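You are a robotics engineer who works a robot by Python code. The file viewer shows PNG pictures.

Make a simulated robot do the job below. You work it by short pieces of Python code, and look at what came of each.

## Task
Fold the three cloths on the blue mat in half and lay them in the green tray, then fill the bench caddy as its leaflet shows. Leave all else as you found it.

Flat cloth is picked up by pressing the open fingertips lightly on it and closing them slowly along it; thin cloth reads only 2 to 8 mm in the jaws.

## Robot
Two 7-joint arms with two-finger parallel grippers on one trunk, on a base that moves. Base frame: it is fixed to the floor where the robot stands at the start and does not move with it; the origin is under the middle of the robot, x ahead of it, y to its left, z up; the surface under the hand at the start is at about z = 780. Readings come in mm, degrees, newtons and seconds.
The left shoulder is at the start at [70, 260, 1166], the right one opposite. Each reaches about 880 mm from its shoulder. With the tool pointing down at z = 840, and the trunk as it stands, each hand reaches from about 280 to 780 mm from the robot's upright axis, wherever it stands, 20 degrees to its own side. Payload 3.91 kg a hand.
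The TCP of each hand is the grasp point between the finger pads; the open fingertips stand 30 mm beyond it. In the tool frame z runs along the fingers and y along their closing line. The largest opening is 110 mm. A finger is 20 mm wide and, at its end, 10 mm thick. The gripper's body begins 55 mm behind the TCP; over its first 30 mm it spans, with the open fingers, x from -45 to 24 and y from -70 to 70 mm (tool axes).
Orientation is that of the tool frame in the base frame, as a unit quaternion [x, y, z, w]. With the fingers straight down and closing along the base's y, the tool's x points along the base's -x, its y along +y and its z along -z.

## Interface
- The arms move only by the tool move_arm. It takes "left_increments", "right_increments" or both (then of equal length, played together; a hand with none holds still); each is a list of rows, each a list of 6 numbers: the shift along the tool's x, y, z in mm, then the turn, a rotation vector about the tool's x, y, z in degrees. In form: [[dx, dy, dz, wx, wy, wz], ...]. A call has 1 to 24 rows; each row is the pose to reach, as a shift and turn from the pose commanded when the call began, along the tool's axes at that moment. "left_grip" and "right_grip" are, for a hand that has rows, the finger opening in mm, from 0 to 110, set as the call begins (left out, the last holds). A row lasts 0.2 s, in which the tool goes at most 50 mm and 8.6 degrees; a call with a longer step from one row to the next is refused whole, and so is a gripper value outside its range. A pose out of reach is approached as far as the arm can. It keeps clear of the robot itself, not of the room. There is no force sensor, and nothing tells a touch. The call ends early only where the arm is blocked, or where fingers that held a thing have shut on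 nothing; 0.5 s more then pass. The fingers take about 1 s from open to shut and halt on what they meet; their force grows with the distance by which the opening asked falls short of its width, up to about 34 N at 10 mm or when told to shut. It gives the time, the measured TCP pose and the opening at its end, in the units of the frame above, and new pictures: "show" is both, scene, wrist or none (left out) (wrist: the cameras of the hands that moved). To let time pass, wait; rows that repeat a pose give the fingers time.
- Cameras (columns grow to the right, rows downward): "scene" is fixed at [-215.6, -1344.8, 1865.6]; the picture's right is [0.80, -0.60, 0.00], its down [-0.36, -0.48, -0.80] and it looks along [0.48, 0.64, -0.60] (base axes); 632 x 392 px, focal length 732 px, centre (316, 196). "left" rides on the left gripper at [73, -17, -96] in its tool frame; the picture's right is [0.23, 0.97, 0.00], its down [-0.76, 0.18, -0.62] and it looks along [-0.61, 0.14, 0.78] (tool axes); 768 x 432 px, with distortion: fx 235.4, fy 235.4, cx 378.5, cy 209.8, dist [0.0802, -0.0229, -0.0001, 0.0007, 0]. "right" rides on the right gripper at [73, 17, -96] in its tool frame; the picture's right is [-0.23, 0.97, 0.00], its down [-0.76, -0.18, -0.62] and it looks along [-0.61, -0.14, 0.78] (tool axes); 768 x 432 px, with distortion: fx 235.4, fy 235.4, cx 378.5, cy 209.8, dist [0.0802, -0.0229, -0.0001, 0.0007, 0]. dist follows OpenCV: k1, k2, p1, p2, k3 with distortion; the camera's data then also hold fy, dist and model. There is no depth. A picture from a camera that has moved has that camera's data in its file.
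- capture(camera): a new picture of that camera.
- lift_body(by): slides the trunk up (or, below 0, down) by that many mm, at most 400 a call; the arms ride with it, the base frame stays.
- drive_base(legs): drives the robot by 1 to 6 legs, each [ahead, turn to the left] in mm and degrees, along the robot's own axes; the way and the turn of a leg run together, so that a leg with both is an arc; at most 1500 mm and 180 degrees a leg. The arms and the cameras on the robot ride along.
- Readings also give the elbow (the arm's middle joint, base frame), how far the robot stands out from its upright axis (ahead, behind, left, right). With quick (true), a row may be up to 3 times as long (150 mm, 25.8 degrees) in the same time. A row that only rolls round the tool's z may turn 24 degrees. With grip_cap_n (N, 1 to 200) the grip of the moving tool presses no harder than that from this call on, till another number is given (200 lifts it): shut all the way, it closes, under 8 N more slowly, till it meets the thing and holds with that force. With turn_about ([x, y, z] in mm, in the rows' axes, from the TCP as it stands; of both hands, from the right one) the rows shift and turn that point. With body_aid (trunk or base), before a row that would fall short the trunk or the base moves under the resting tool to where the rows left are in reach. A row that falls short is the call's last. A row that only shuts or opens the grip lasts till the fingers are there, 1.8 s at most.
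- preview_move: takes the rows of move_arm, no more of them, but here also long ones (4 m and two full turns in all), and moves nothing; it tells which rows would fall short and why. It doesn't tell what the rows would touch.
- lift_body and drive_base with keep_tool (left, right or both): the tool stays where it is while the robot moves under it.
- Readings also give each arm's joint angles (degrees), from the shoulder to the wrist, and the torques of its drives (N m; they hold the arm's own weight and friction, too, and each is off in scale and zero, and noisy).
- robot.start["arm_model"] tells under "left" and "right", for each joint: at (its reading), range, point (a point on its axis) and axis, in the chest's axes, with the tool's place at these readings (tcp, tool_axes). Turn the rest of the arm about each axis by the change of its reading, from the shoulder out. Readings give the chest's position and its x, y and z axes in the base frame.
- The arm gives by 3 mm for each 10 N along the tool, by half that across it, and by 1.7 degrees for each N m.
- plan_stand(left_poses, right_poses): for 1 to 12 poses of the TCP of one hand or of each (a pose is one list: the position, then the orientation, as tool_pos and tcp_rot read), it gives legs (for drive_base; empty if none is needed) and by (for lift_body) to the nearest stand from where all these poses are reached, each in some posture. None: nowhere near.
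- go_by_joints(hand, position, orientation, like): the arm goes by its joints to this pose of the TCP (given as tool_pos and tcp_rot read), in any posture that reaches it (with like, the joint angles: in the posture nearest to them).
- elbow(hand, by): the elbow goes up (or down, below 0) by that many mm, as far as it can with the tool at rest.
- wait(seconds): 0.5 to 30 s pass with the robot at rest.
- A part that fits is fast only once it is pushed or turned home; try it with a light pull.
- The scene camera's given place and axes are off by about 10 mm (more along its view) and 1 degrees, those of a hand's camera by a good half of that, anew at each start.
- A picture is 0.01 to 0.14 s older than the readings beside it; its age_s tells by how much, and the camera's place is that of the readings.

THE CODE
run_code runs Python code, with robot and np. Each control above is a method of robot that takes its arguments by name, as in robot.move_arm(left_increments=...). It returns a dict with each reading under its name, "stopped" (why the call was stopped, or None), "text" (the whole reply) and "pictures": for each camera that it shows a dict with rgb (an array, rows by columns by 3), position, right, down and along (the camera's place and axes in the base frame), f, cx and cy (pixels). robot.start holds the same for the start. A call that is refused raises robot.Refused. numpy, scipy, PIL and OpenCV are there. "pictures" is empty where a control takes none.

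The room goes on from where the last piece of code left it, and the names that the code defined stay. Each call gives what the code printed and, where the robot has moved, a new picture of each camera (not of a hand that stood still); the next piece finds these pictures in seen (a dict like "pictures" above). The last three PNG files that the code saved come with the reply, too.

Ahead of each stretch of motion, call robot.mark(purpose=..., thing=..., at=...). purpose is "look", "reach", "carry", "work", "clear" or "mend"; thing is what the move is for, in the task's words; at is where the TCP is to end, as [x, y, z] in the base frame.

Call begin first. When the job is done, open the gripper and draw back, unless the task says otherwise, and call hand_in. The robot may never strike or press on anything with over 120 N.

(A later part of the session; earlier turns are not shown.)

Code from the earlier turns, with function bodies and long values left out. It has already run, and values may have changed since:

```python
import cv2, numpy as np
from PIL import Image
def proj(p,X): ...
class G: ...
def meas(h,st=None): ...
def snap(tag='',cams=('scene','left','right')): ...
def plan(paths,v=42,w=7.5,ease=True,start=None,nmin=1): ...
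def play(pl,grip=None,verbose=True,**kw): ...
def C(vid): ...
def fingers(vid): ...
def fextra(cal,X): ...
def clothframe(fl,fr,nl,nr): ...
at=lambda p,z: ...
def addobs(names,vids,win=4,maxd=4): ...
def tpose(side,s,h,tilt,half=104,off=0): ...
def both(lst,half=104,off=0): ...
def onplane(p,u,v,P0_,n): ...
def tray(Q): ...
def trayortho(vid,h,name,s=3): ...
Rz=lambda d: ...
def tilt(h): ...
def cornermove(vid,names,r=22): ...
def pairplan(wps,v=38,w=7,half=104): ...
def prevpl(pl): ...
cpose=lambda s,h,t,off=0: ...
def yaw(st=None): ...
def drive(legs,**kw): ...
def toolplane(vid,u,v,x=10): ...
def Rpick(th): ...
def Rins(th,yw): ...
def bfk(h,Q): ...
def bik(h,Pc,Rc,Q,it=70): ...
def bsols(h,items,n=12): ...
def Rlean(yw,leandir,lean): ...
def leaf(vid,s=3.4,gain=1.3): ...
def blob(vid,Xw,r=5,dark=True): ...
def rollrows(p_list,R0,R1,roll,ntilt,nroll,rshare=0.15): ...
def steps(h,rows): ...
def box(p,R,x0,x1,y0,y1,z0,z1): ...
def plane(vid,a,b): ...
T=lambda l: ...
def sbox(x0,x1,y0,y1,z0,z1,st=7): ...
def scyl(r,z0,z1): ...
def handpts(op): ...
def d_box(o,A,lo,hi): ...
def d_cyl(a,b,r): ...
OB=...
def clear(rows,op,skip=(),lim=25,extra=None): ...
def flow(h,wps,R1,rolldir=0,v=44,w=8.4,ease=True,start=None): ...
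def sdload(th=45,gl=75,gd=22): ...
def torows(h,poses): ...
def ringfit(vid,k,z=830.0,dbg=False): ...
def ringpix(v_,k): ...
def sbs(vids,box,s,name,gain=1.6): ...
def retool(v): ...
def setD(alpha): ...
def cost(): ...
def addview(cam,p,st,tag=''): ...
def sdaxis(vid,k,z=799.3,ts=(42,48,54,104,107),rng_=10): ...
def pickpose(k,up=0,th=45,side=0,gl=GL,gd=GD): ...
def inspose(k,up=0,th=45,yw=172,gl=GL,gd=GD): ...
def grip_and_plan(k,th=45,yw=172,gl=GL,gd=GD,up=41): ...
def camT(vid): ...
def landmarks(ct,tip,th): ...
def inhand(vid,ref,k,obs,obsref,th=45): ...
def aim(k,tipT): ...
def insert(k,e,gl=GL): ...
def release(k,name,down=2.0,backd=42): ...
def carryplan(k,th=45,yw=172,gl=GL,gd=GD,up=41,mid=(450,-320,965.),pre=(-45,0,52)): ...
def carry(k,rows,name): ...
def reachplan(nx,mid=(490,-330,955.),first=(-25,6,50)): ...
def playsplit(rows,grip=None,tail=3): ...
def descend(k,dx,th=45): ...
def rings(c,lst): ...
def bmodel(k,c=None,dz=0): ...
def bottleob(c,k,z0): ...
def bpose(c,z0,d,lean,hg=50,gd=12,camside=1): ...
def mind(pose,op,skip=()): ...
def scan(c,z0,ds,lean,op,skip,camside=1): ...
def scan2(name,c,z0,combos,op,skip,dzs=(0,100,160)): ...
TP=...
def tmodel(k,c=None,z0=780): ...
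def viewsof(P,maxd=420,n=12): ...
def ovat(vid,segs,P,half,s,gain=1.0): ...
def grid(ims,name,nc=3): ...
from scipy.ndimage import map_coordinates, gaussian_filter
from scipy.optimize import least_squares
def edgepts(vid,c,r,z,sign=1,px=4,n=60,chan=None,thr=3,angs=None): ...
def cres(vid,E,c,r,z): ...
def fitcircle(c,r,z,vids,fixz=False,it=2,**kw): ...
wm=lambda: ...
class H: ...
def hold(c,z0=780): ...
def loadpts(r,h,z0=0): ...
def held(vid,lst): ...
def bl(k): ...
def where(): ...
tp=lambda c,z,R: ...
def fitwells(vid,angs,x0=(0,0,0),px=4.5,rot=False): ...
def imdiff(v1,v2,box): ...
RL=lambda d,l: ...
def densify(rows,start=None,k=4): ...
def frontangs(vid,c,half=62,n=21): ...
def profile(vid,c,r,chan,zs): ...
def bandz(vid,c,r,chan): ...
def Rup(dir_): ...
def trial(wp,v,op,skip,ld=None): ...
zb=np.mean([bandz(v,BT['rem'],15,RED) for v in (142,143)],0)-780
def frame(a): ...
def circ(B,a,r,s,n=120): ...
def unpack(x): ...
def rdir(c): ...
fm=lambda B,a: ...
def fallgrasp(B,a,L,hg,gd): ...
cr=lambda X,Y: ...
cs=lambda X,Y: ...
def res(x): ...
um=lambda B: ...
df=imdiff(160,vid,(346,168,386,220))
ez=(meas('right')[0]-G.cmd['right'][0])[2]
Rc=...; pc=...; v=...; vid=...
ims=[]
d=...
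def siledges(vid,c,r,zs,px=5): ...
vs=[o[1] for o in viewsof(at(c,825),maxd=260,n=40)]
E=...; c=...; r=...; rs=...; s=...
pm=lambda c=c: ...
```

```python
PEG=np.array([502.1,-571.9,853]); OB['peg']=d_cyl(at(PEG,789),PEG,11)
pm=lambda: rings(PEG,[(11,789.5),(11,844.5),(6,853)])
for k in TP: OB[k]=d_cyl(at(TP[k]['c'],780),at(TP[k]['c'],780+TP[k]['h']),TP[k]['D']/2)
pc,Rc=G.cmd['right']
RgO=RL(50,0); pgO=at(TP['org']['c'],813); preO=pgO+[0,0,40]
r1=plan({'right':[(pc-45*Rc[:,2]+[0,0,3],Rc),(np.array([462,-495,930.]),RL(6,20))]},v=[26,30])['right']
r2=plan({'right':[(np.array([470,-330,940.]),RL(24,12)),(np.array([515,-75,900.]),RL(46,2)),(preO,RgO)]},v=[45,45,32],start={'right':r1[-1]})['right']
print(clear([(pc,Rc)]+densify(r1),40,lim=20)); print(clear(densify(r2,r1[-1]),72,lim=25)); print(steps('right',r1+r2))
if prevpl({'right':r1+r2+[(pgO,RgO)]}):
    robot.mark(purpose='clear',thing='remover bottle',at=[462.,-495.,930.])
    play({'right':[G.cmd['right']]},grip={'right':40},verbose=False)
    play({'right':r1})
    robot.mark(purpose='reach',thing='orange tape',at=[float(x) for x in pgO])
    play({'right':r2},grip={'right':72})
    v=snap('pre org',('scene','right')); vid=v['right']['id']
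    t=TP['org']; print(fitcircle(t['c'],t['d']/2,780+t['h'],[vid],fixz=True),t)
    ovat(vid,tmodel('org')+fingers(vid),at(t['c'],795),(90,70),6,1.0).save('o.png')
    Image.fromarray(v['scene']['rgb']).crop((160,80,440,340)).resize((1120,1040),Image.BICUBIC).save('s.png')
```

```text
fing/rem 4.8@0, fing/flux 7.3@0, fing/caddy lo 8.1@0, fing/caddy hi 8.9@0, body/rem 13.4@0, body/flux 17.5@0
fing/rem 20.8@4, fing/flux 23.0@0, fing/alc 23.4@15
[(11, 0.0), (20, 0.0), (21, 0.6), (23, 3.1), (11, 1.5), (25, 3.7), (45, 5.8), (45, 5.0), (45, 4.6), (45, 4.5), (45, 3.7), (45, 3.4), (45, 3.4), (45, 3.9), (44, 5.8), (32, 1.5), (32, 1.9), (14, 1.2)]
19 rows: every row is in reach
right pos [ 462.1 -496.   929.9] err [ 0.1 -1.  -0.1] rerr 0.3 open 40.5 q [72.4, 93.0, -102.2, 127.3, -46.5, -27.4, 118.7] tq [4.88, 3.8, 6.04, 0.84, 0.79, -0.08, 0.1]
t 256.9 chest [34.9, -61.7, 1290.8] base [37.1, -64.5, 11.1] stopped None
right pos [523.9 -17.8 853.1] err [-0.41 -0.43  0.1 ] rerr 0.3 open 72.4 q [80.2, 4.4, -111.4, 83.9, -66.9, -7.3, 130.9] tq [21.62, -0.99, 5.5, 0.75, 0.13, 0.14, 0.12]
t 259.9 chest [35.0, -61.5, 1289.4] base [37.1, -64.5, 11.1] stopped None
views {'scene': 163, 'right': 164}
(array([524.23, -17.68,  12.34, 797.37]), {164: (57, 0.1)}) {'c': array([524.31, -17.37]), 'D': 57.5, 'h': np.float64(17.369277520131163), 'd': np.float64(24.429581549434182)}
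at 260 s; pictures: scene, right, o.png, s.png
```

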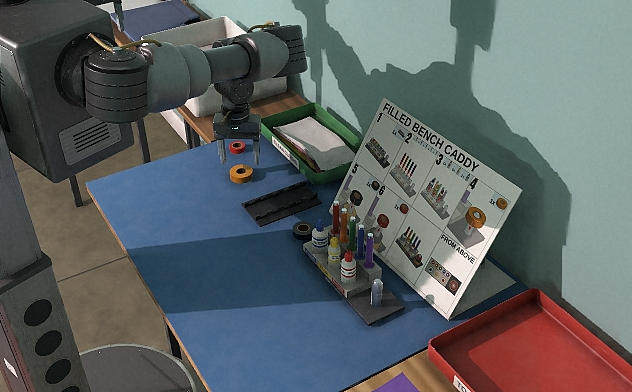

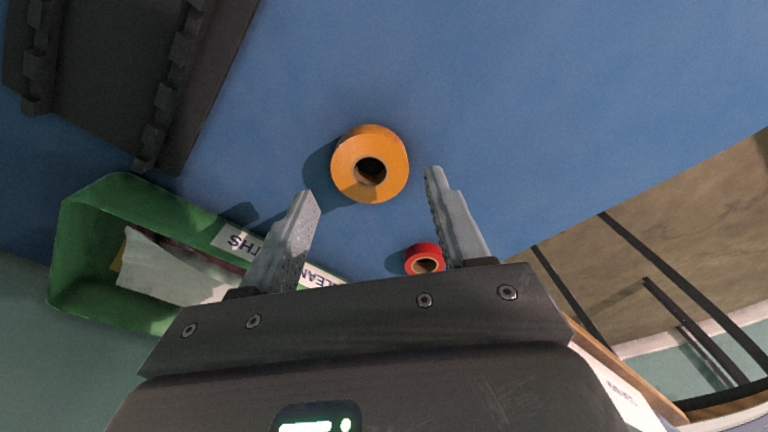

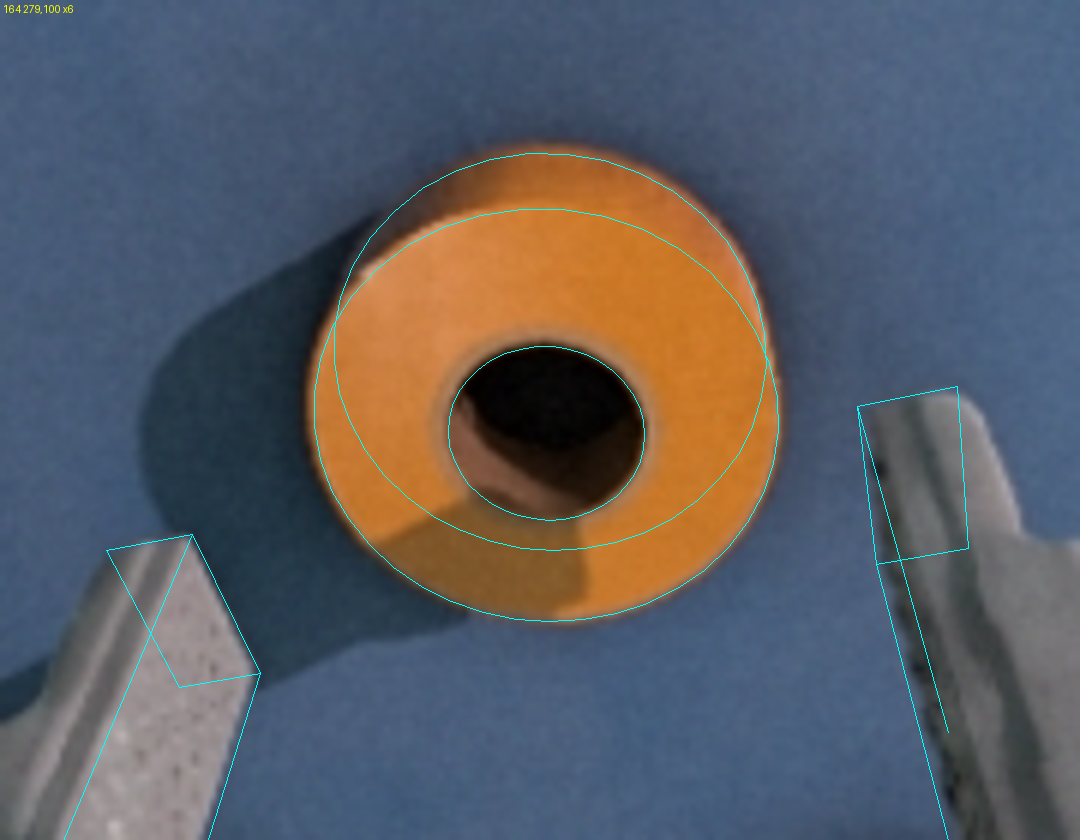

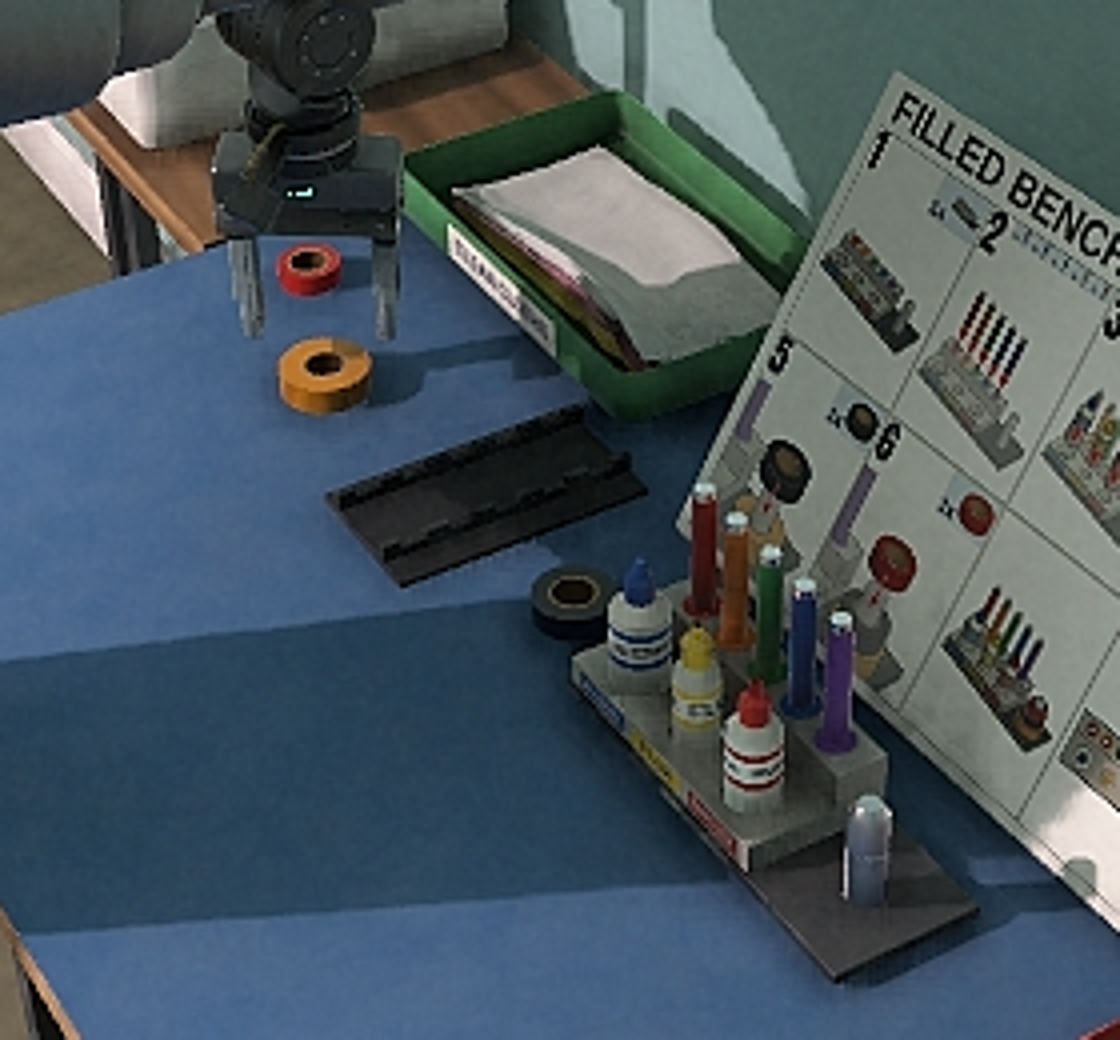

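```python
t=TP['org']; t['c']=np.array([524.25,-17.6]); t['D']=58.3
def taperows(pg,Rg,hs=(31,17,6,0)): return [(pg+[0,0,z],Rg) for z in hs]
def tapehold(k,vid):
    t=TP[k]; x,info=fitcircle(t['c'],t['d']/2,780+t['h'],[vid],fixz=True); print('in hand',x,info); hold(x[:2],780); print(H.b,H.a)
pg=at(t['c'],812.6)+[0.3,0.3,0]
play({'right':taperows(pg,RgO)})
play({'right':[G.cmd['right']]},grip={'right':0},grip_cap_n=24)
v=snap('grip org',('right',)); vid=v['right']['id']; tapehold('org',vid); gv=vid
ovat(vid,tmodel('org'),at(t['c'],795),(90,70),6,1.0).save('o.png')
def Ryaw(d):   # load upright, camera at heading d+180
    x=H.R[:,0]; return Rz(d+180-np.degrees(np.arctan2(x[1],x[0])))@H.R
pc,Rc=G.cmd['right']; LD=loadpts(t['D']/2,t['h'])
bp=lambda x,y,z,d:(np.array([x,y,z])-Ryaw(d)@H.b,Ryaw(d))
wp=[(pc+[-2,-2,24],Rc),bp(430,-200,818,58),bp(408,-420,826,72),bp(425,-545,860,82),bp(480,-570,868,85),bp(PEG[0],PEG[1],858,85)]
rows,ok=trial(wp,[22,42,42,36,28,16],57,('org',),LD)
```

```text
right pos [524.7 -17.3 812.4] err [ 0.15  0.   -0.2 ] rerr 0.2 open 72.4 q [76.4, 2.9, -114.5, 78.1, -62.5, -8.2, 127.2] tq [21.24, -1.88, 5.72, 0.63, 0.12, 0.2, 0.04]
t 261.2 chest [35.0, -61.2, 1290.6] base [37.1, -64.5, 11.1] stopped None
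right pos [524.6 -17.4 813.1] err [ 0.05 -0.1   0.5 ] rerr 0.2 open 57.1 q [76.5, 2.9, -114.4, 78.1, -62.6, -8.2, 127.2] tq [21.11, -2.43, 6.58, 0.46, 0.16, 0.23, 0.08]
t 262.1 chest [34.9, -61.3, 1290.6] base [37.1, -64.5, 11.1] stopped None
views {'right': 165}
in hand [524.57 -16.95  12.3  797.37] {165: (53, 0.1)}
[-0.27  0.2  33.1 ] [-0.  0. -1.]
[(12, 0.0), (25, 1.7), (41, 1.7), (41, 1.3), (41, 1.2), (41, 1.3), (41, 2.1), (41, 2.5), (41, 2.4), (41, 2.4), (41, 2.6), (41, 3.0), (36, 2.2), (36, 2.3), (36, 2.7), (31, 3.1), (28, 1.2), (25, 1.2), (16, 0.0), (7, 0.0)]
load/mat 2.4@0, fing/mat 5.6@0, load/peg 13.8@68, load/rack 15.0@14, fing/peg 15.4@66, fing/rack 18.0@14, fing/rem 22.3@56
20 rows: every row is in reach
at 262 s; pictures: scene, right, o.png
```

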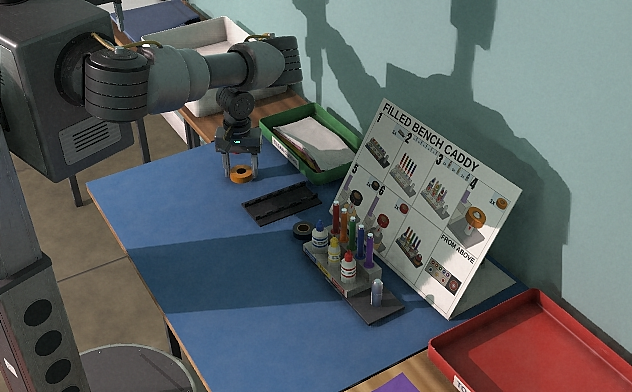

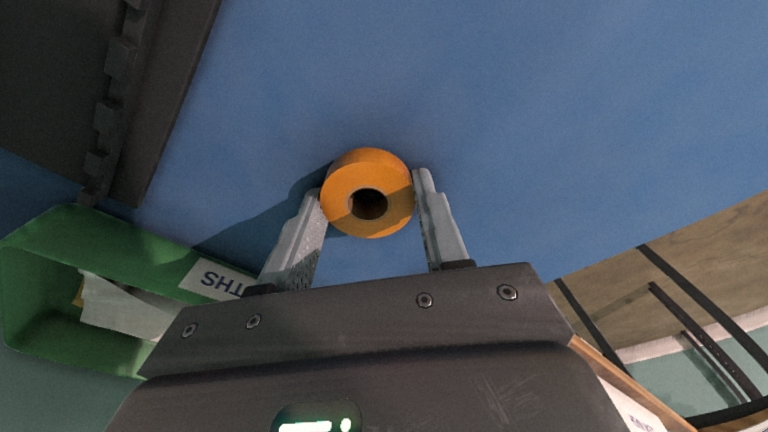

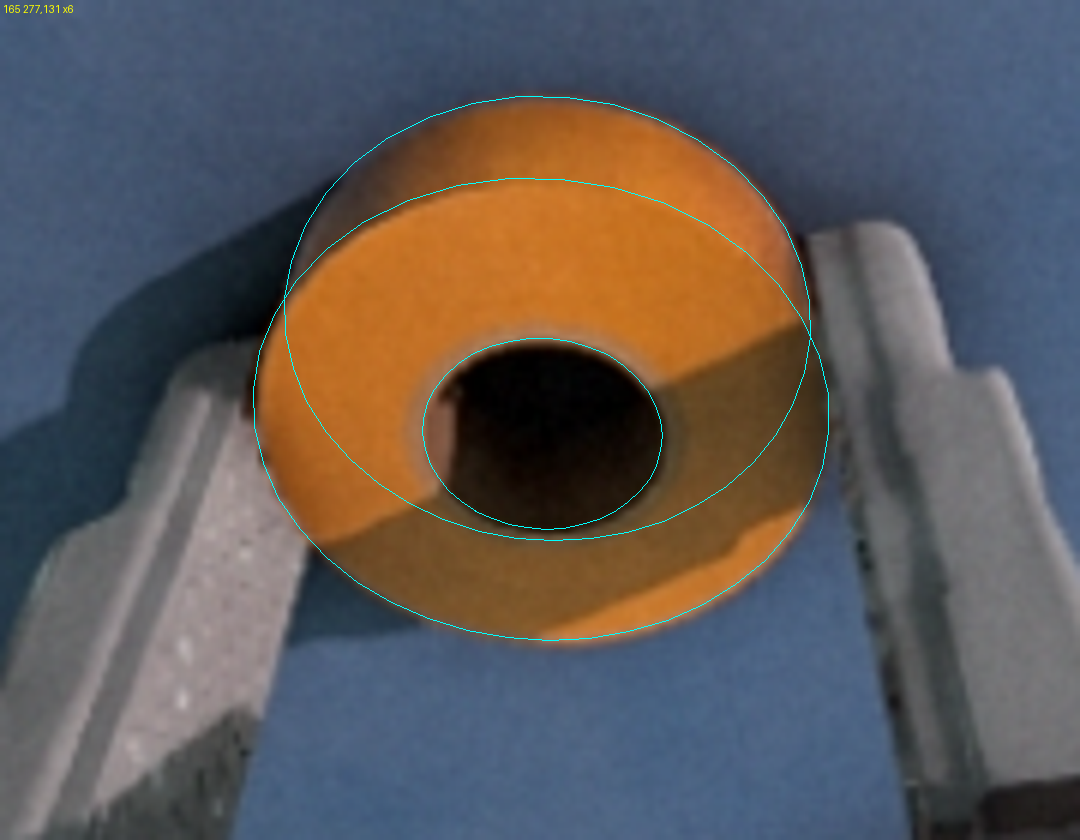

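```python
def pegcheck(vid,k):
    t=TP[k]; zs=np.arange(795,832,2.)
    E=siledges(vid,PEG,11,zs); o=C(vid)['position']; d=(PEG-o)[:2]; d/=np.linalg.norm(d); n=np.array([-d[1],d[0]])
    l=np.array([(P[:2]-PEG[:2])@n for _,P in E]); print('peg sides',np.median(l[l>0]).round(2),np.median(l[l<0]).round(2),(l>0).sum(),(l<0).sum(),'n',n)
    ovat(vid,held(vid,[(t['D']/2,0),(t['D']/2,t['h']),(t['d']/2,t['h'])])+pm()+[[at(PEG,where()[0][2])]],where()[0]-[0,0,15],(75,75),7,1.3).save('o.png')
robot.mark(purpose='carry',thing='orange tape',at=[float(x) for x in bp(PEG[0],PEG[1],789.5,85)[0]])
play({'right':rows})
v=snap('hover org',('scene','right')); vid=v['right']['id']
print(where(),PEG,imdiff(gv,vid,(340,180,396,228)))
if not G.st['stopped']: pegcheck(vid,'org')
```

```text
right pos [ 502.7 -572.4  889.9] err [ 0.31 -0.15 -1.2 ] rerr 0.1 open 57.0 q [85.5, 80.3, -114.4, 96.6, -61.5, -3.8, 31.4] tq [9.66, 1.58, 6.37, 0.55, 0.14, 0.06, 0.03]
t 266.6 chest [35.2, -61.6, 1290.3] base [37.1, -64.5, 11.1] stopped None
views {'scene': 166, 'right': 167}
(array([ 502.39, -572.06,  856.8 ]), array([0.04, 0.02])) [ 502.1 -571.9  853. ] (0.59, array([-0.48, -1.44], dtype=float32))
peg sides 9.67 -11.09 6 2 n [-0.93  0.37]
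at 267 s; pictures: scene, right, o.png
```

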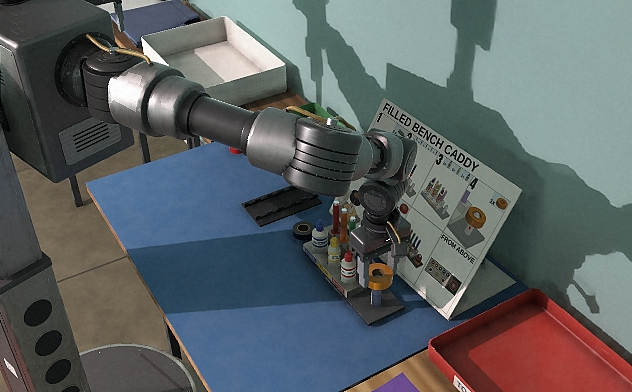

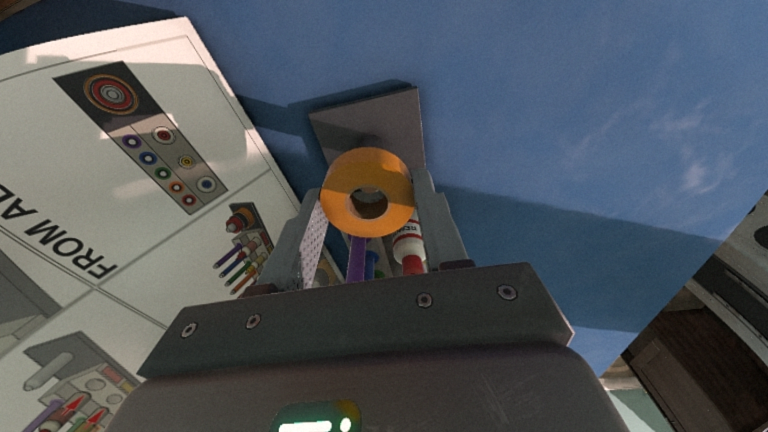

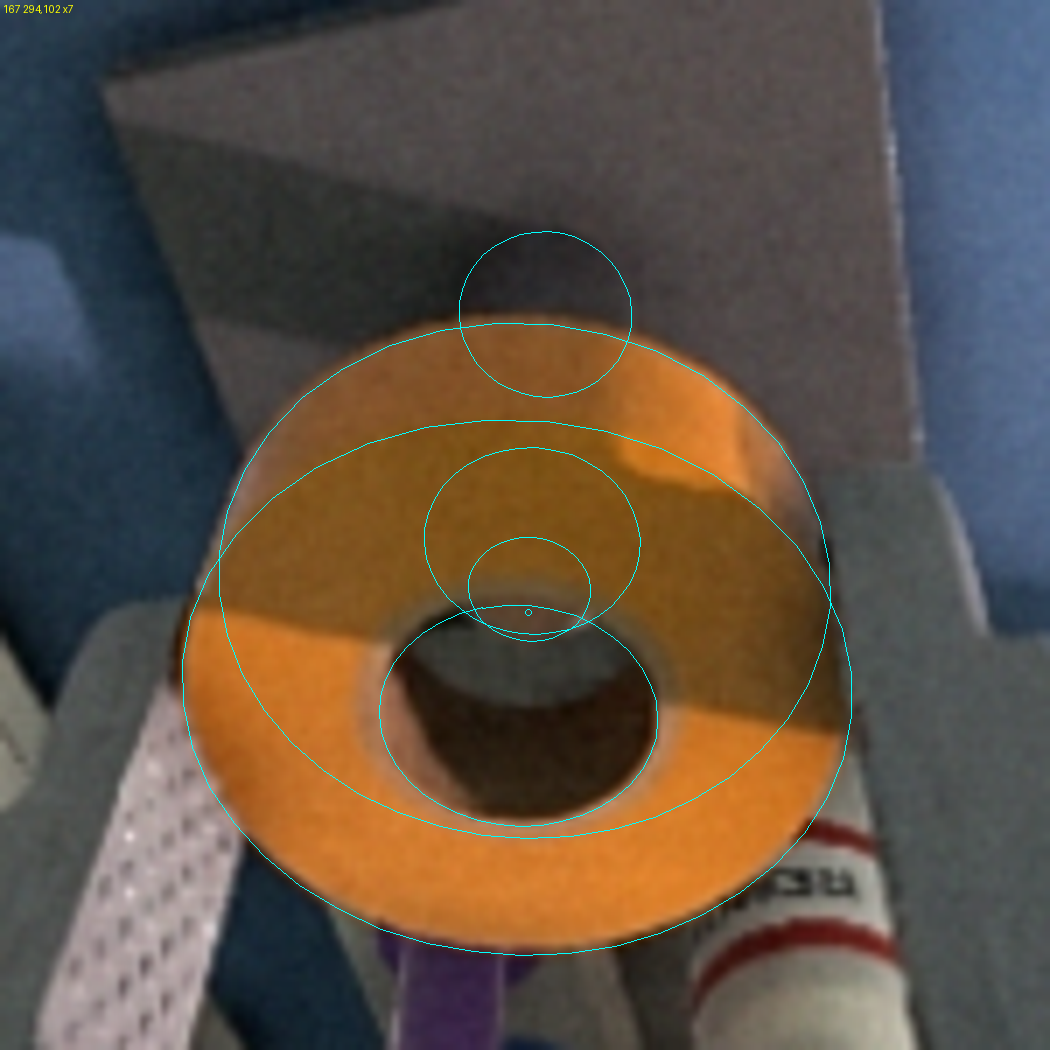

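```python
def slide(dxy,depth,fast=18):
    pc,Rc=G.cmd['right']; zs=[4,10,18]; 
    while depth-zs[-1]>fast+9: zs.append(zs[-1]+fast)
    rem_=depth-zs[-1]
    zs+= [depth-rem_*0.45,depth-rem_*0.12,depth] if rem_>14 else [depth-rem_*0.3,depth]
    print(np.round(zs,1)); return [(pc+[dxy[0],dxy[1],-z],Rc) for z in zs]
rows=slide((-0.3,0.3),66.8); print(clear(rows,68,skip=('org',),lim=25))
play({'right':rows})
v=snap('down org',('scene','right')); vid=v['right']['id']; print(where())
pegcheck(vid,'org')
```

```text
[ 4.  10.  18.  36.  54.  63.  66.8]
fing/mat 14.1@6, body/in p 15.9@3, body/peg 21.3@6, fing/peg 22.9@1, body/rem 23.6@5
right pos [ 502.2 -572.2  823.9] err [ 0.11 -0.25 -0.4 ] rerr 0.1 open 57.0 q [77.6, 74.7, -120.1, 89.8, -48.1, -3.0, 30.9] tq [10.95, 3.76, 5.73, -0.22, -0.04, 0.06, -0.04]
t 268.4 chest [35.0, -61.6, 1290.5] base [37.1, -64.5, 11.1] stopped None
views {'scene': 168, 'right': 169}
(array([ 501.89, -571.86,  790.8 ]), array([0.04, 0.02]))
peg sides 11.01 -10.91 18 18 n [-0.93  0.38]
at 268 s; pictures: scene, right, o.png
```

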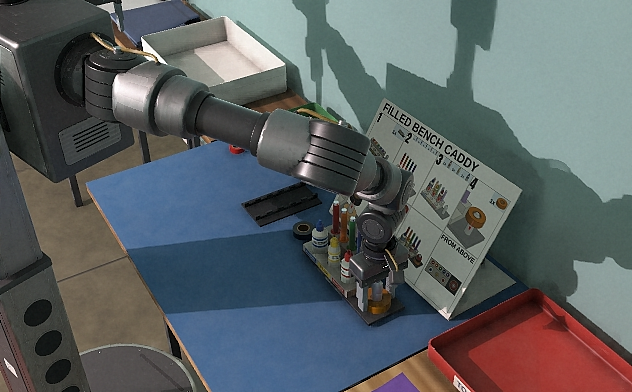

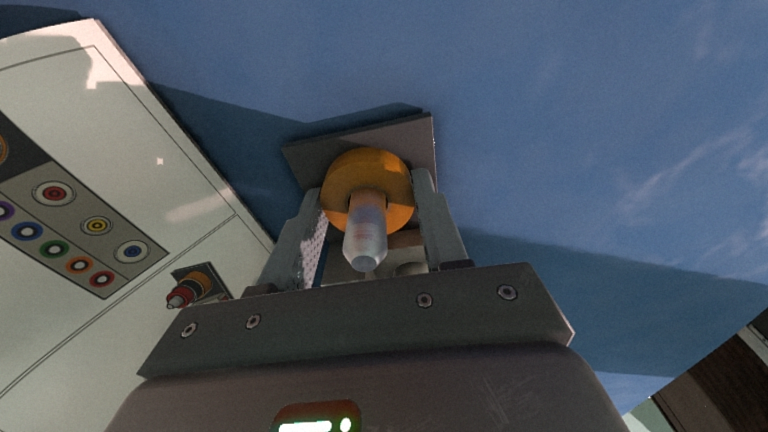

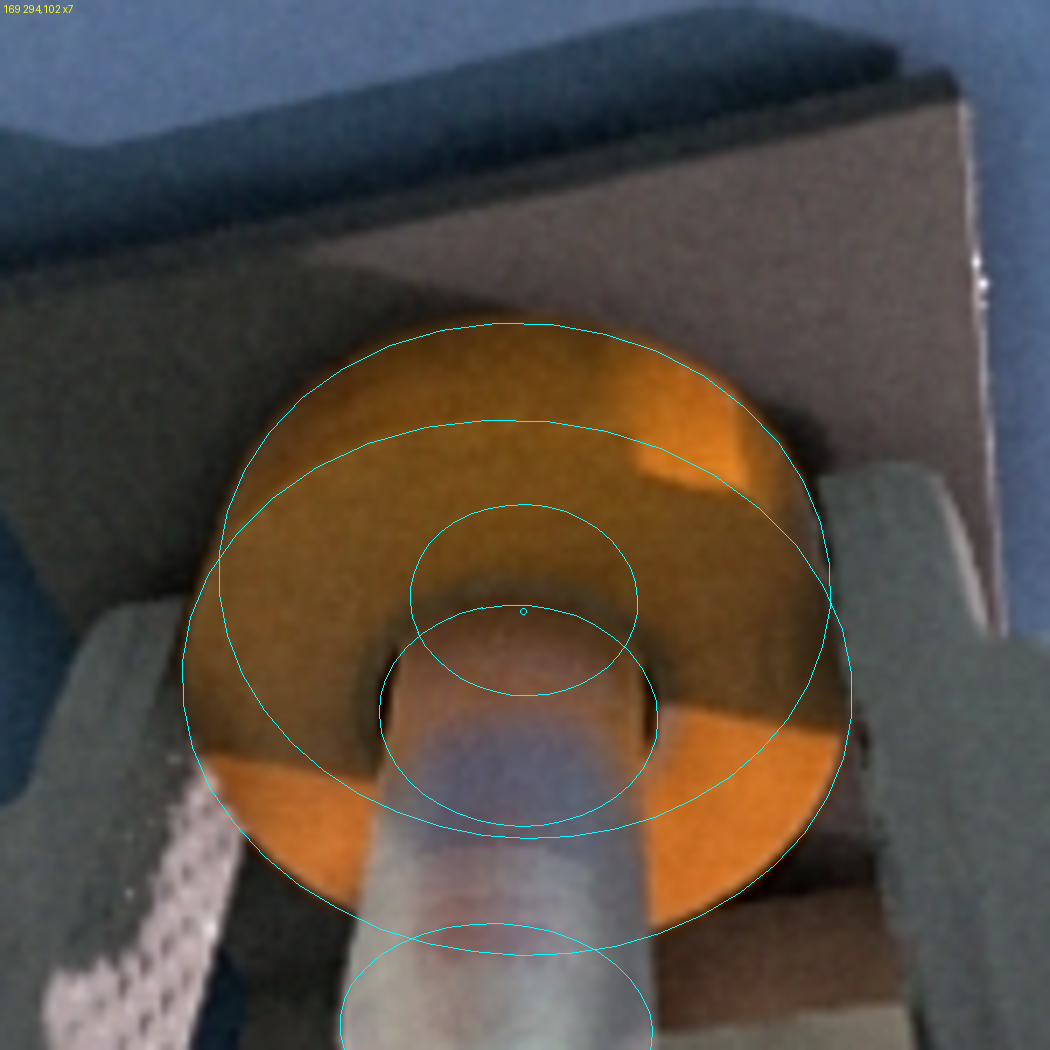

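```python
OB['org']=d_cyl(at(PEG,789.5),at(PEG,807),29.2)
t=TP['blk']; pgB=at(t['c'],812.5)
for d in (30,45,60,75,85,100):
    print(d,clear([(pgB+[0,0,z],RL(d,0)) for z in (0,20,40,70)],64,skip=('blk','mat'),lim=30))
```

```text
30 fing/caddy hi 17.5@0, fing/caddy lo 17.6@0, body/alc 25.0@0, body/in r 25.3@0
45 body/in r 23.4@0, fing/caddy hi 23.9@0, fing/caddy lo 24.0@0
60 cam/alc 26.4@0
75 cam/alc 14.0@0
85 cam/alc 14.0@0, cam/in r 29.2@0
100 cam/in r 6.9@0, cam/in o 12.5@0, cam/alc 14.0@0
at 268 s; pictures: none, as the robot has not moved
```

```python
pc,Rc=G.cmd['right']; RgB=RL(50,0); preB=pgB+[0,0,38]
wp=[(pc+[0,0,70],Rc),(np.array([470,-505,938.]),RL(76,0)),(np.array([478,-370,938.]),RL(58,0)),(pgB+[-2,-3,75],RgB),(preB,RgB)]
rows,ok=trial(wp,[32,42,44,38,26],66,('org',))
if ok:
    robot.mark(purpose='clear',thing='orange tape',at=[float(x) for x in pc+[0,0,70]])
    play({'right':[G.cmd['right']]},grip={'right':66},verbose=False)
    robot.mark(purpose='reach',thing='black tape',at=[float(x) for x in pgB])
    play({'right':rows})
    v=snap('pre blk',('scene','right')); vid=v['right']['id']
    print(fitcircle(t['c'],t['d']/2,780+t['h'],[vid],fixz=True),t)
    ovat(vid,tmodel('blk')+fingers(vid),at(t['c'],795),(90,70),6,1.3).save('o.png')
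    Image.fromarray(v['scene']['rgb']).crop((270,180,430,340)).resize((960,960),Image.BICUBIC).save('s.png')
```

```text
[(17, 0.0), (31, 0.0), (33, 1.6), (40, 3.8), (40, 3.7), (42, 6.1), (42, 4.9), (42, 5.6), (37, 3.5), (37, 2.4), (36, 3.4), (25, 0.0), (11, 0.0)]
fing/in p 12.4@18, body/in p 15.9@4, fing/alc 16.2@34, fing/in b 16.3@22, fing/in r 17.4@33, fing/in g 18.2@26, fing/mat 18.4@0, fing/in o 19.1@29, fing/peg 21.0@9, fing/rem 21.5@22, fing/flux 21.5@26, body/rem 23.6@0
13 rows: every row is in reach
right pos [ 519.6 -292.9  850.1] err [-0.28  0.23 -0.4 ] rerr 0.3 open 66.0 q [78.2, 45.8, -111.3, 107.9, -63.8, -16.4, 110.7] tq [17.95, 1.82, 6.2, 1.9, -0.12, 0.12, 0.04]
t 272.1 chest [35.1, -61.2, 1290.8] base [37.1, -64.5, 11.1] stopped None
views {'scene': 170, 'right': 171}
(array([ 520.3 , -292.87,   12.28,  795.05]), {171: (60, 0.09)}) {'c': array([ 519.88, -293.13]), 'D': 49.5, 'h': np.float64(15.046208132292008), 'd': np.float64(24.318160409649927)}
at 272 s; pictures: scene, right, o.png, s.png
```

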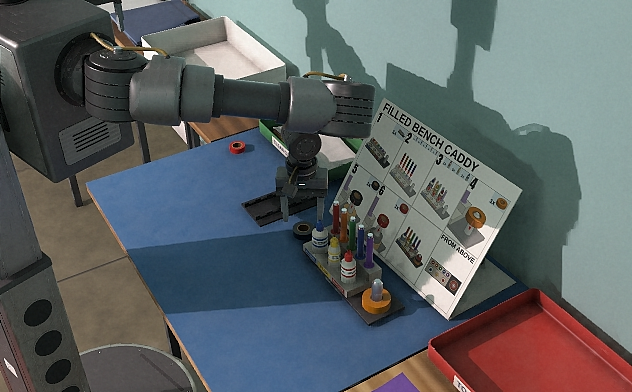

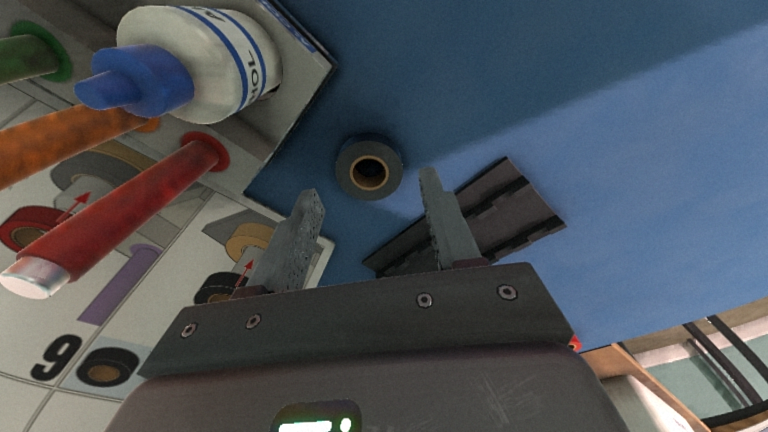

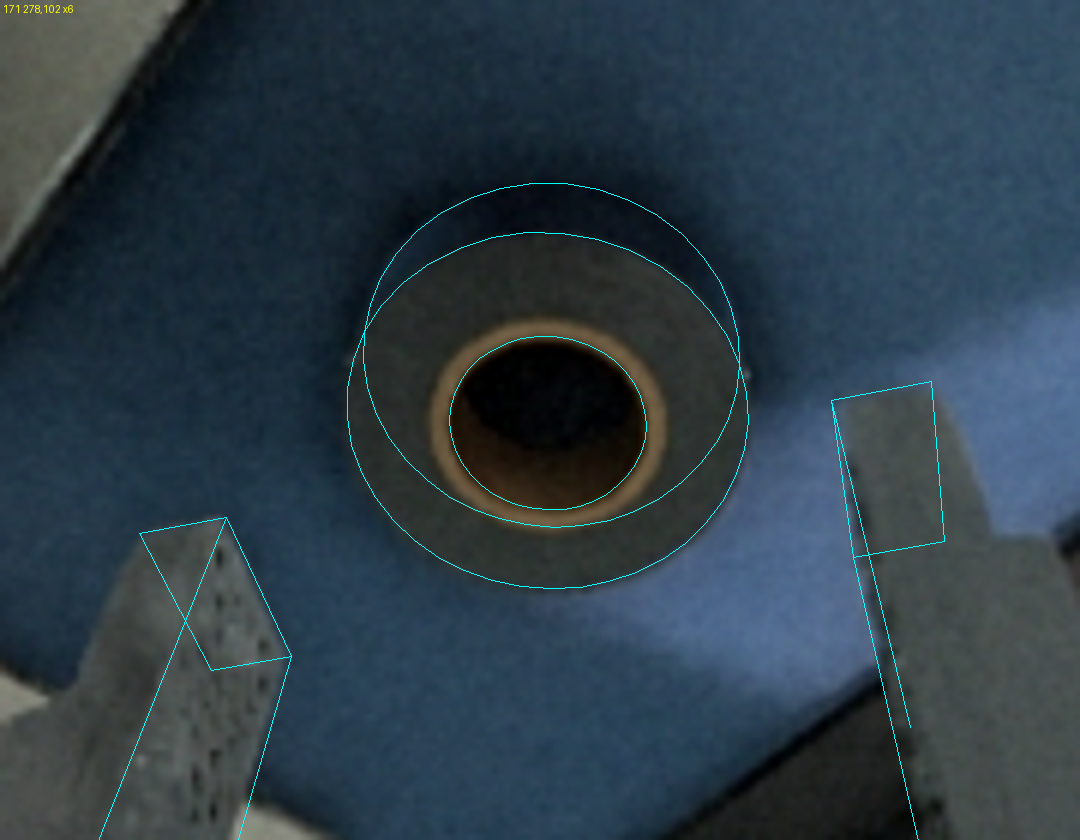

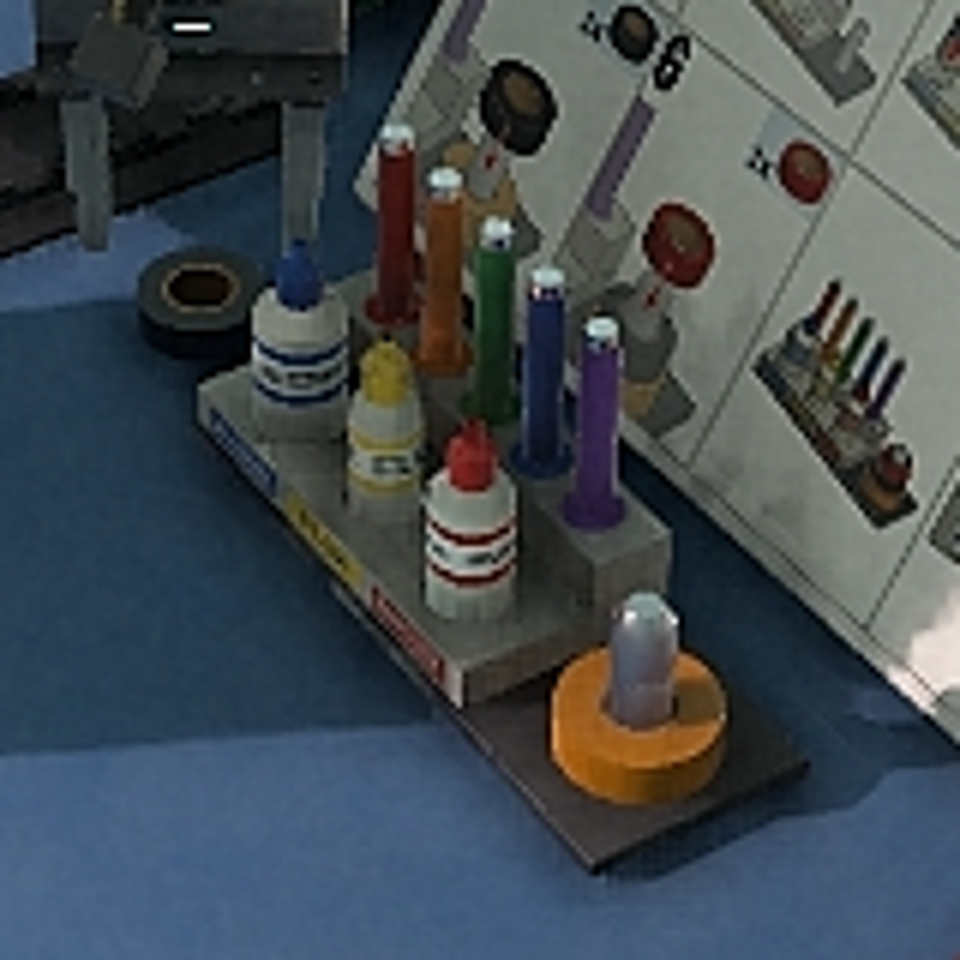

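```python
t['c']=np.array([520.2,-292.9]); pg=at(t['c'],812.4)+[0.2,-0.1,0]
play({'right':taperows(pg,RgB,(29,16,5,0))})
play({'right':[G.cmd['right']]},grip={'right':0},grip_cap_n=24)
v=snap('grip blk',('right',)); vid=v['right']['id']; tapehold('blk',vid); gv=vid
ovat(vid,tmodel('blk'),at(t['c'],795),(90,70),6,1.4).save('o.png')
pc,Rc=G.cmd['right']; LD=loadpts(t['D']/2,t['h'])
wp=[(pc+[-3,0,22],Rc),bp(445,-318,822,54),bp(412,-420,832,68),bp(428,-545,860,82),bp(480,-570,868,85),bp(PEG[0],PEG[1],859,85)]
rows,ok=trial(wp,[22,38,40,36,28,16],49,('blk',),LD)
```

```text
right pos [ 520.3 -292.8  811.9] err [-0.1  0.2 -0.5] rerr 0.3 open 66.0 q [73.5, 44.2, -111.6, 102.4, -59.7, -18.1, 106.5] tq [17.16, 1.52, 5.5, 1.47, 0.1, 0.2, 0.08]
t 273.3 chest [35.1, -61.4, 1290.8] base [37.1, -64.5, 11.1] stopped None
right pos [ 520.  -292.7  812.6] err [-0.4  0.3  0.2] rerr 0.4 open 49.1 q [73.4, 44.6, -111.5, 102.9, -59.3, -18.4, 106.3] tq [17.42, 1.44, 5.75, 1.39, 0.17, 0.29, -0.02]
t 274.8 chest [35.0, -61.4, 1290.8] base [37.1, -64.5, 11.1] stopped None
views {'right': 172}
in hand [ 519.52 -293.14   12.4   795.05] {172: (60, 0.09)}
[ 0.84 -0.04 32.6 ] [-0.01  0.   -1.  ]
[(11, 0.0), (25, 1.3), (36, 1.5), (35, 3.0), (37, 5.1), (38, 4.2), (36, 4.2), (34, 3.2), (34, 3.0), (34, 3.5), (29, 3.6), (26, 1.2), (24, 1.2), (15, 0.0), (7, 0.0)]
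load/mat 2.5@0, fing/mat 5.2@0, load/peg 13.1@53, fing/peg 15.3@46, fing/caddy lo 16.7@13, fing/rem 21.8@36, load/caddy lo 22.0@13, body/alc 22.3@13, fing/alc 23.2@20
15 rows: every row is in reach
at 275 s; pictures: scene, right, o.png
```

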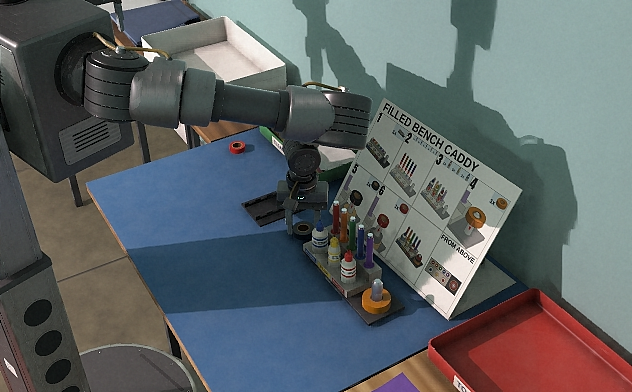

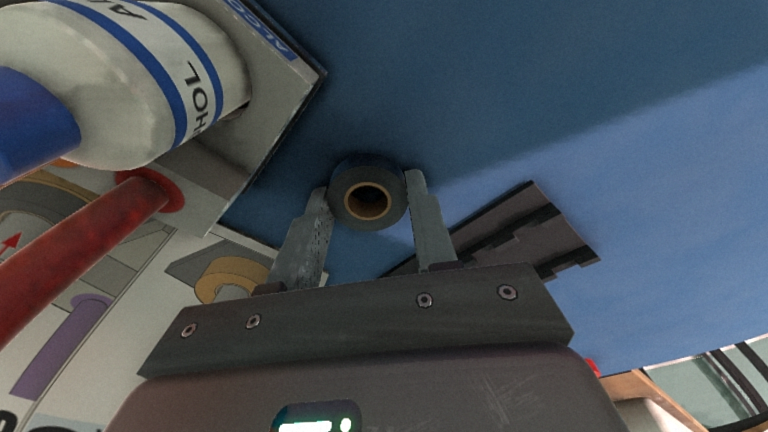

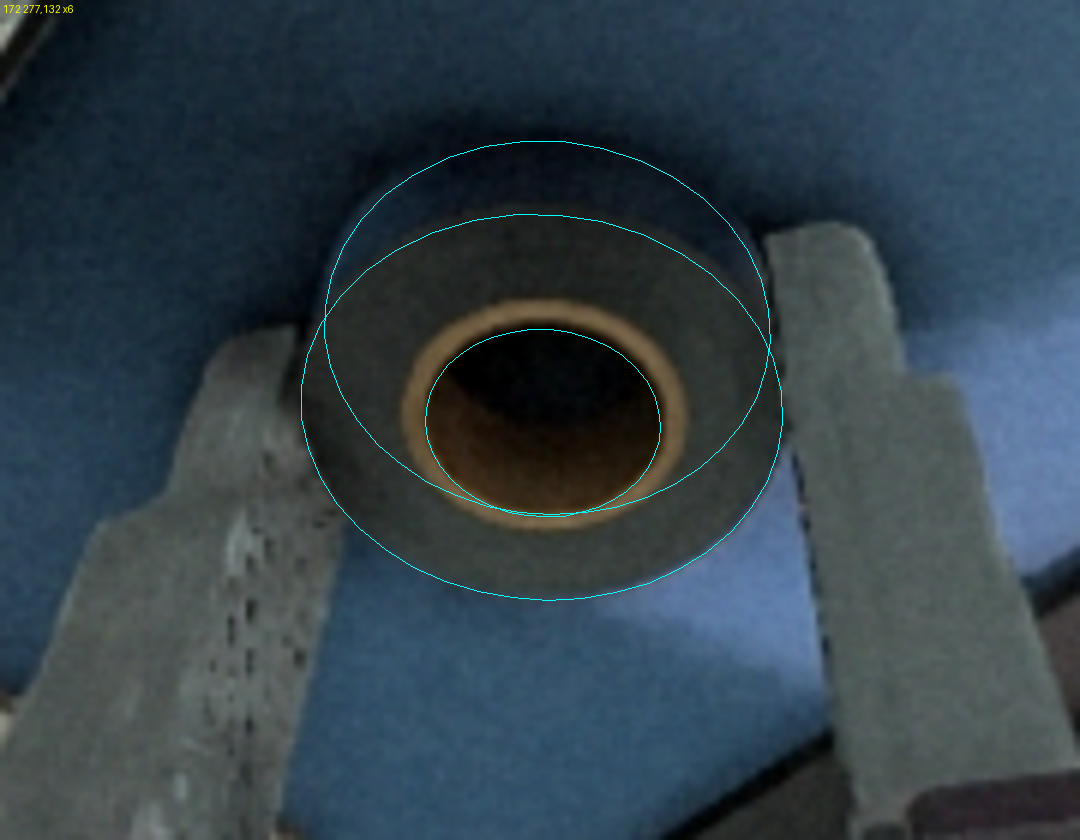

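```python
robot.mark(purpose='carry',thing='black tape',at=[float(x) for x in bp(PEG[0],PEG[1],807,85)[0]])
play({'right':rows})
v=snap('hover blk',('scene','right')); vid=v['right']['id']
print(where(),PEG,imdiff(gv,vid,(340,180,396,228)))
if not G.st['stopped']:
    b=where()[0]; print(fitcircle(b,t['d']/2,b[2]+t['h'],[vid],fixz=True))
    ovat(vid,held(vid,[(t['D']/2,0),(t['D']/2,t['h']),(t['d']/2,t['h'])])+pm()+rings(PEG,[(29.2,807)]),where()[0]-[0,0,15],(75,75),7,1.3).save('o.png')
```

```text
right pos [ 501.9 -571.3  890.8] err [-0.34 -0.03 -0.8 ] rerr 0.3 open 49.1 q [80.2, 80.8, -107.8, 96.7, -62.9, -4.3, 31.3] tq [9.5, 2.19, 6.45, -0.47, 0.18, 0.24, -0.02]
t 278.2 chest [35.2, -61.6, 1291.1] base [37.1, -64.5, 11.1] stopped None
views {'scene': 173, 'right': 174}
(array([ 501.77, -572.05,  858.2 ]), array([-0.03,  0.2 ])) [ 502.1 -571.9  853. ] (0.48, array([0.16, 0.36], dtype=float32))
(array([ 501.49, -571.54,   12.28,  873.25]), {174: (49, 0.21)})
at 278 s; pictures: scene, right, o.png
```

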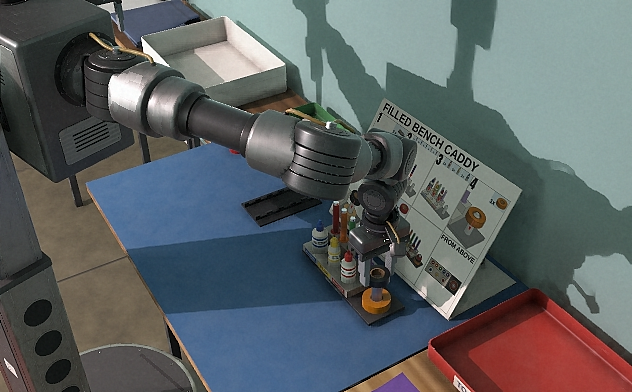

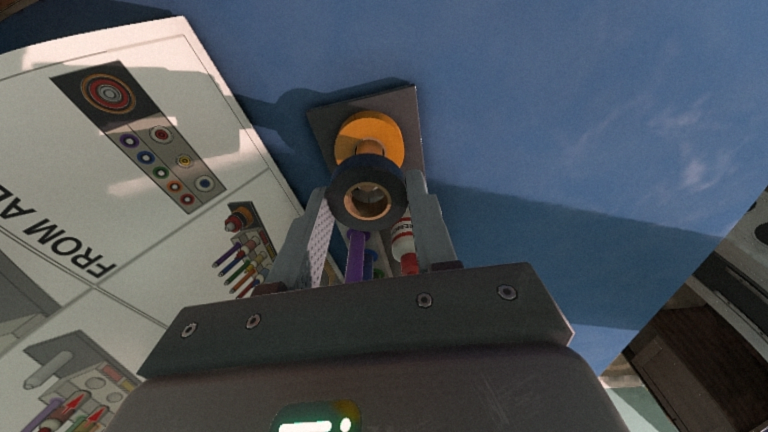

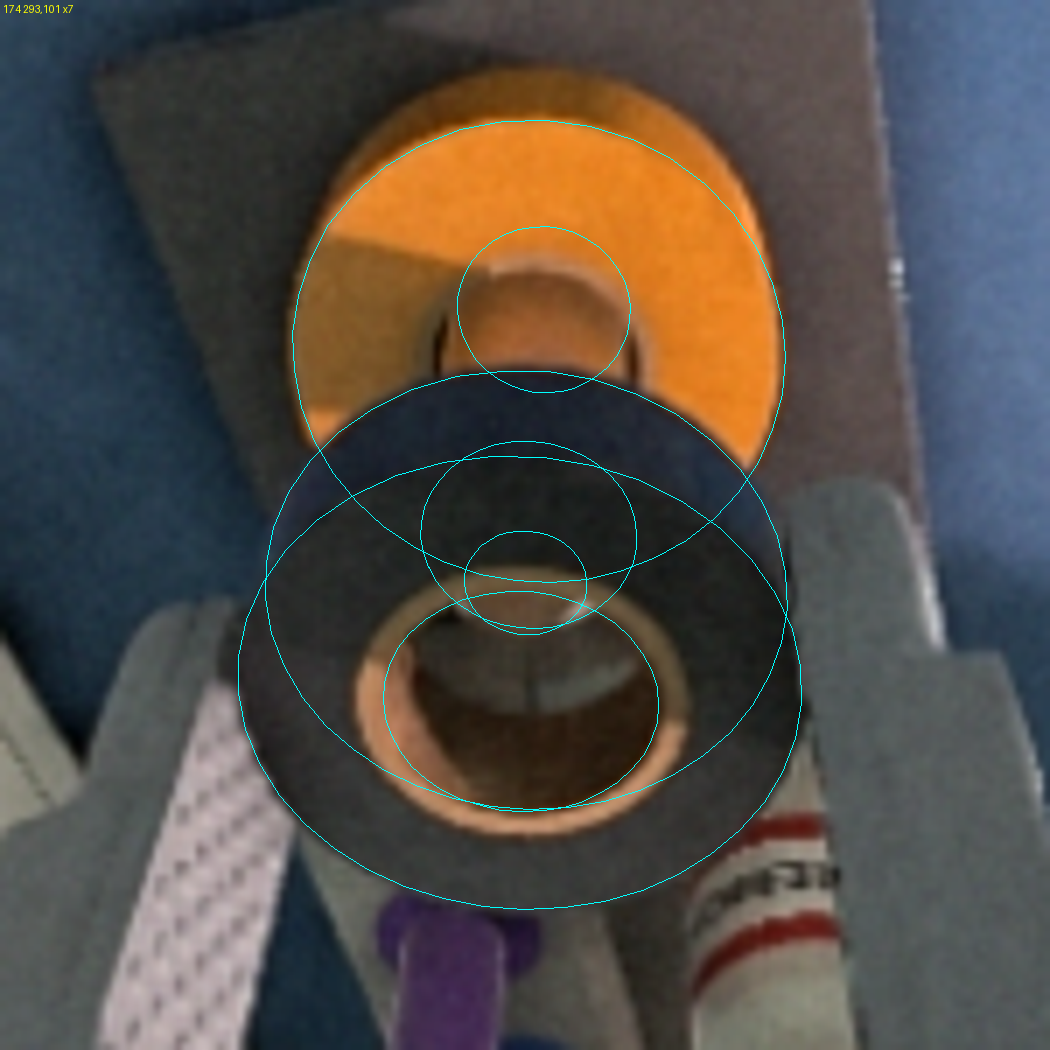

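```python
rows=slide((0.5,0),51.4,16)
play({'right':rows})
v=snap('down blk',('right',)); vid=v['right']['id']; print(where())
ovat(vid,held(vid,[(t['D']/2,0),(t['D']/2,t['h']),(t['d']/2,t['h'])])+pm()+rings(PEG,[(29.2,807)]),where()[0],(75,75),6,1.3).save('o.png')
OB['blk']=d_cyl(at(PEG,807),at(PEG,822),25)
t=TP['red']; pc,Rc=G.cmd['right']
pgT,RgT=bpose(t['c'],780,50,8,3.6,30); preT=pgT+[0,0,36]
wp=[(pc+[0,0,56],Rc),(np.array([470,-505,938.]),RL(78,0)),(np.array([480,-360,938.]),RL(68,2)),(pgT+[-14,-50,62],RL(52,7)),(preT,RgT)]
rows,ok=trial(wp,[30,42,45,45,30],58,('blk',))
print(clear([(pgT,RgT)],58,lim=30)); prevpl({'right':rows+[(pgT,RgT)]})
```

```text
[ 4.  10.  18.  34.  43.6 49.3 51.4]
right pos [ 502.3 -571.3  840.5] err [-0.44 -0.03  0.3 ] rerr 0.3 open 49.1 q [76.5, 76.5, -114.6, 91.4, -52.4, -3.7, 30.6] tq [8.75, 2.38, 5.06, -0.04, 0.12, 0.36, 0.0]
t 280.0 chest [34.8, -61.3, 1291.1] base [37.1, -64.5, 11.1] stopped None
views {'right': 175}
(array([ 502.17, -572.05,  807.9 ]), array([-0.03,  0.2 ]))
[(16, 0.0), (29, 0.0), (34, 2.5), (41, 2.8), (41, 3.6), (44, 3.5), (44, 2.7), (44, 2.3), (44, 2.3), (44, 1.7), (44, 1.5), (44, 1.4), (44, 1.3), (44, 1.4), (44, 1.4), (44, 1.6), (44, 2.2), (36, 2.2), (29, 0.9), (13, 1.0)]
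fing/org 7.1@0, fing/in p 15.2@17, body/in p 15.5@0, fing/peg 17.4@0, fing/in b 19.6@20, fing/in g 20.6@23, fing/rem 20.6@18, fing/in o 20.9@26, fing/alc 21.1@31, fing/flux 21.3@25, fing/in r 21.4@29
20 rows: every row is in reach
fing/mat 2.2@0, fing/red 7.7@0
21 rows: every row is in reach
at 280 s; pictures: scene, right, o.png
```

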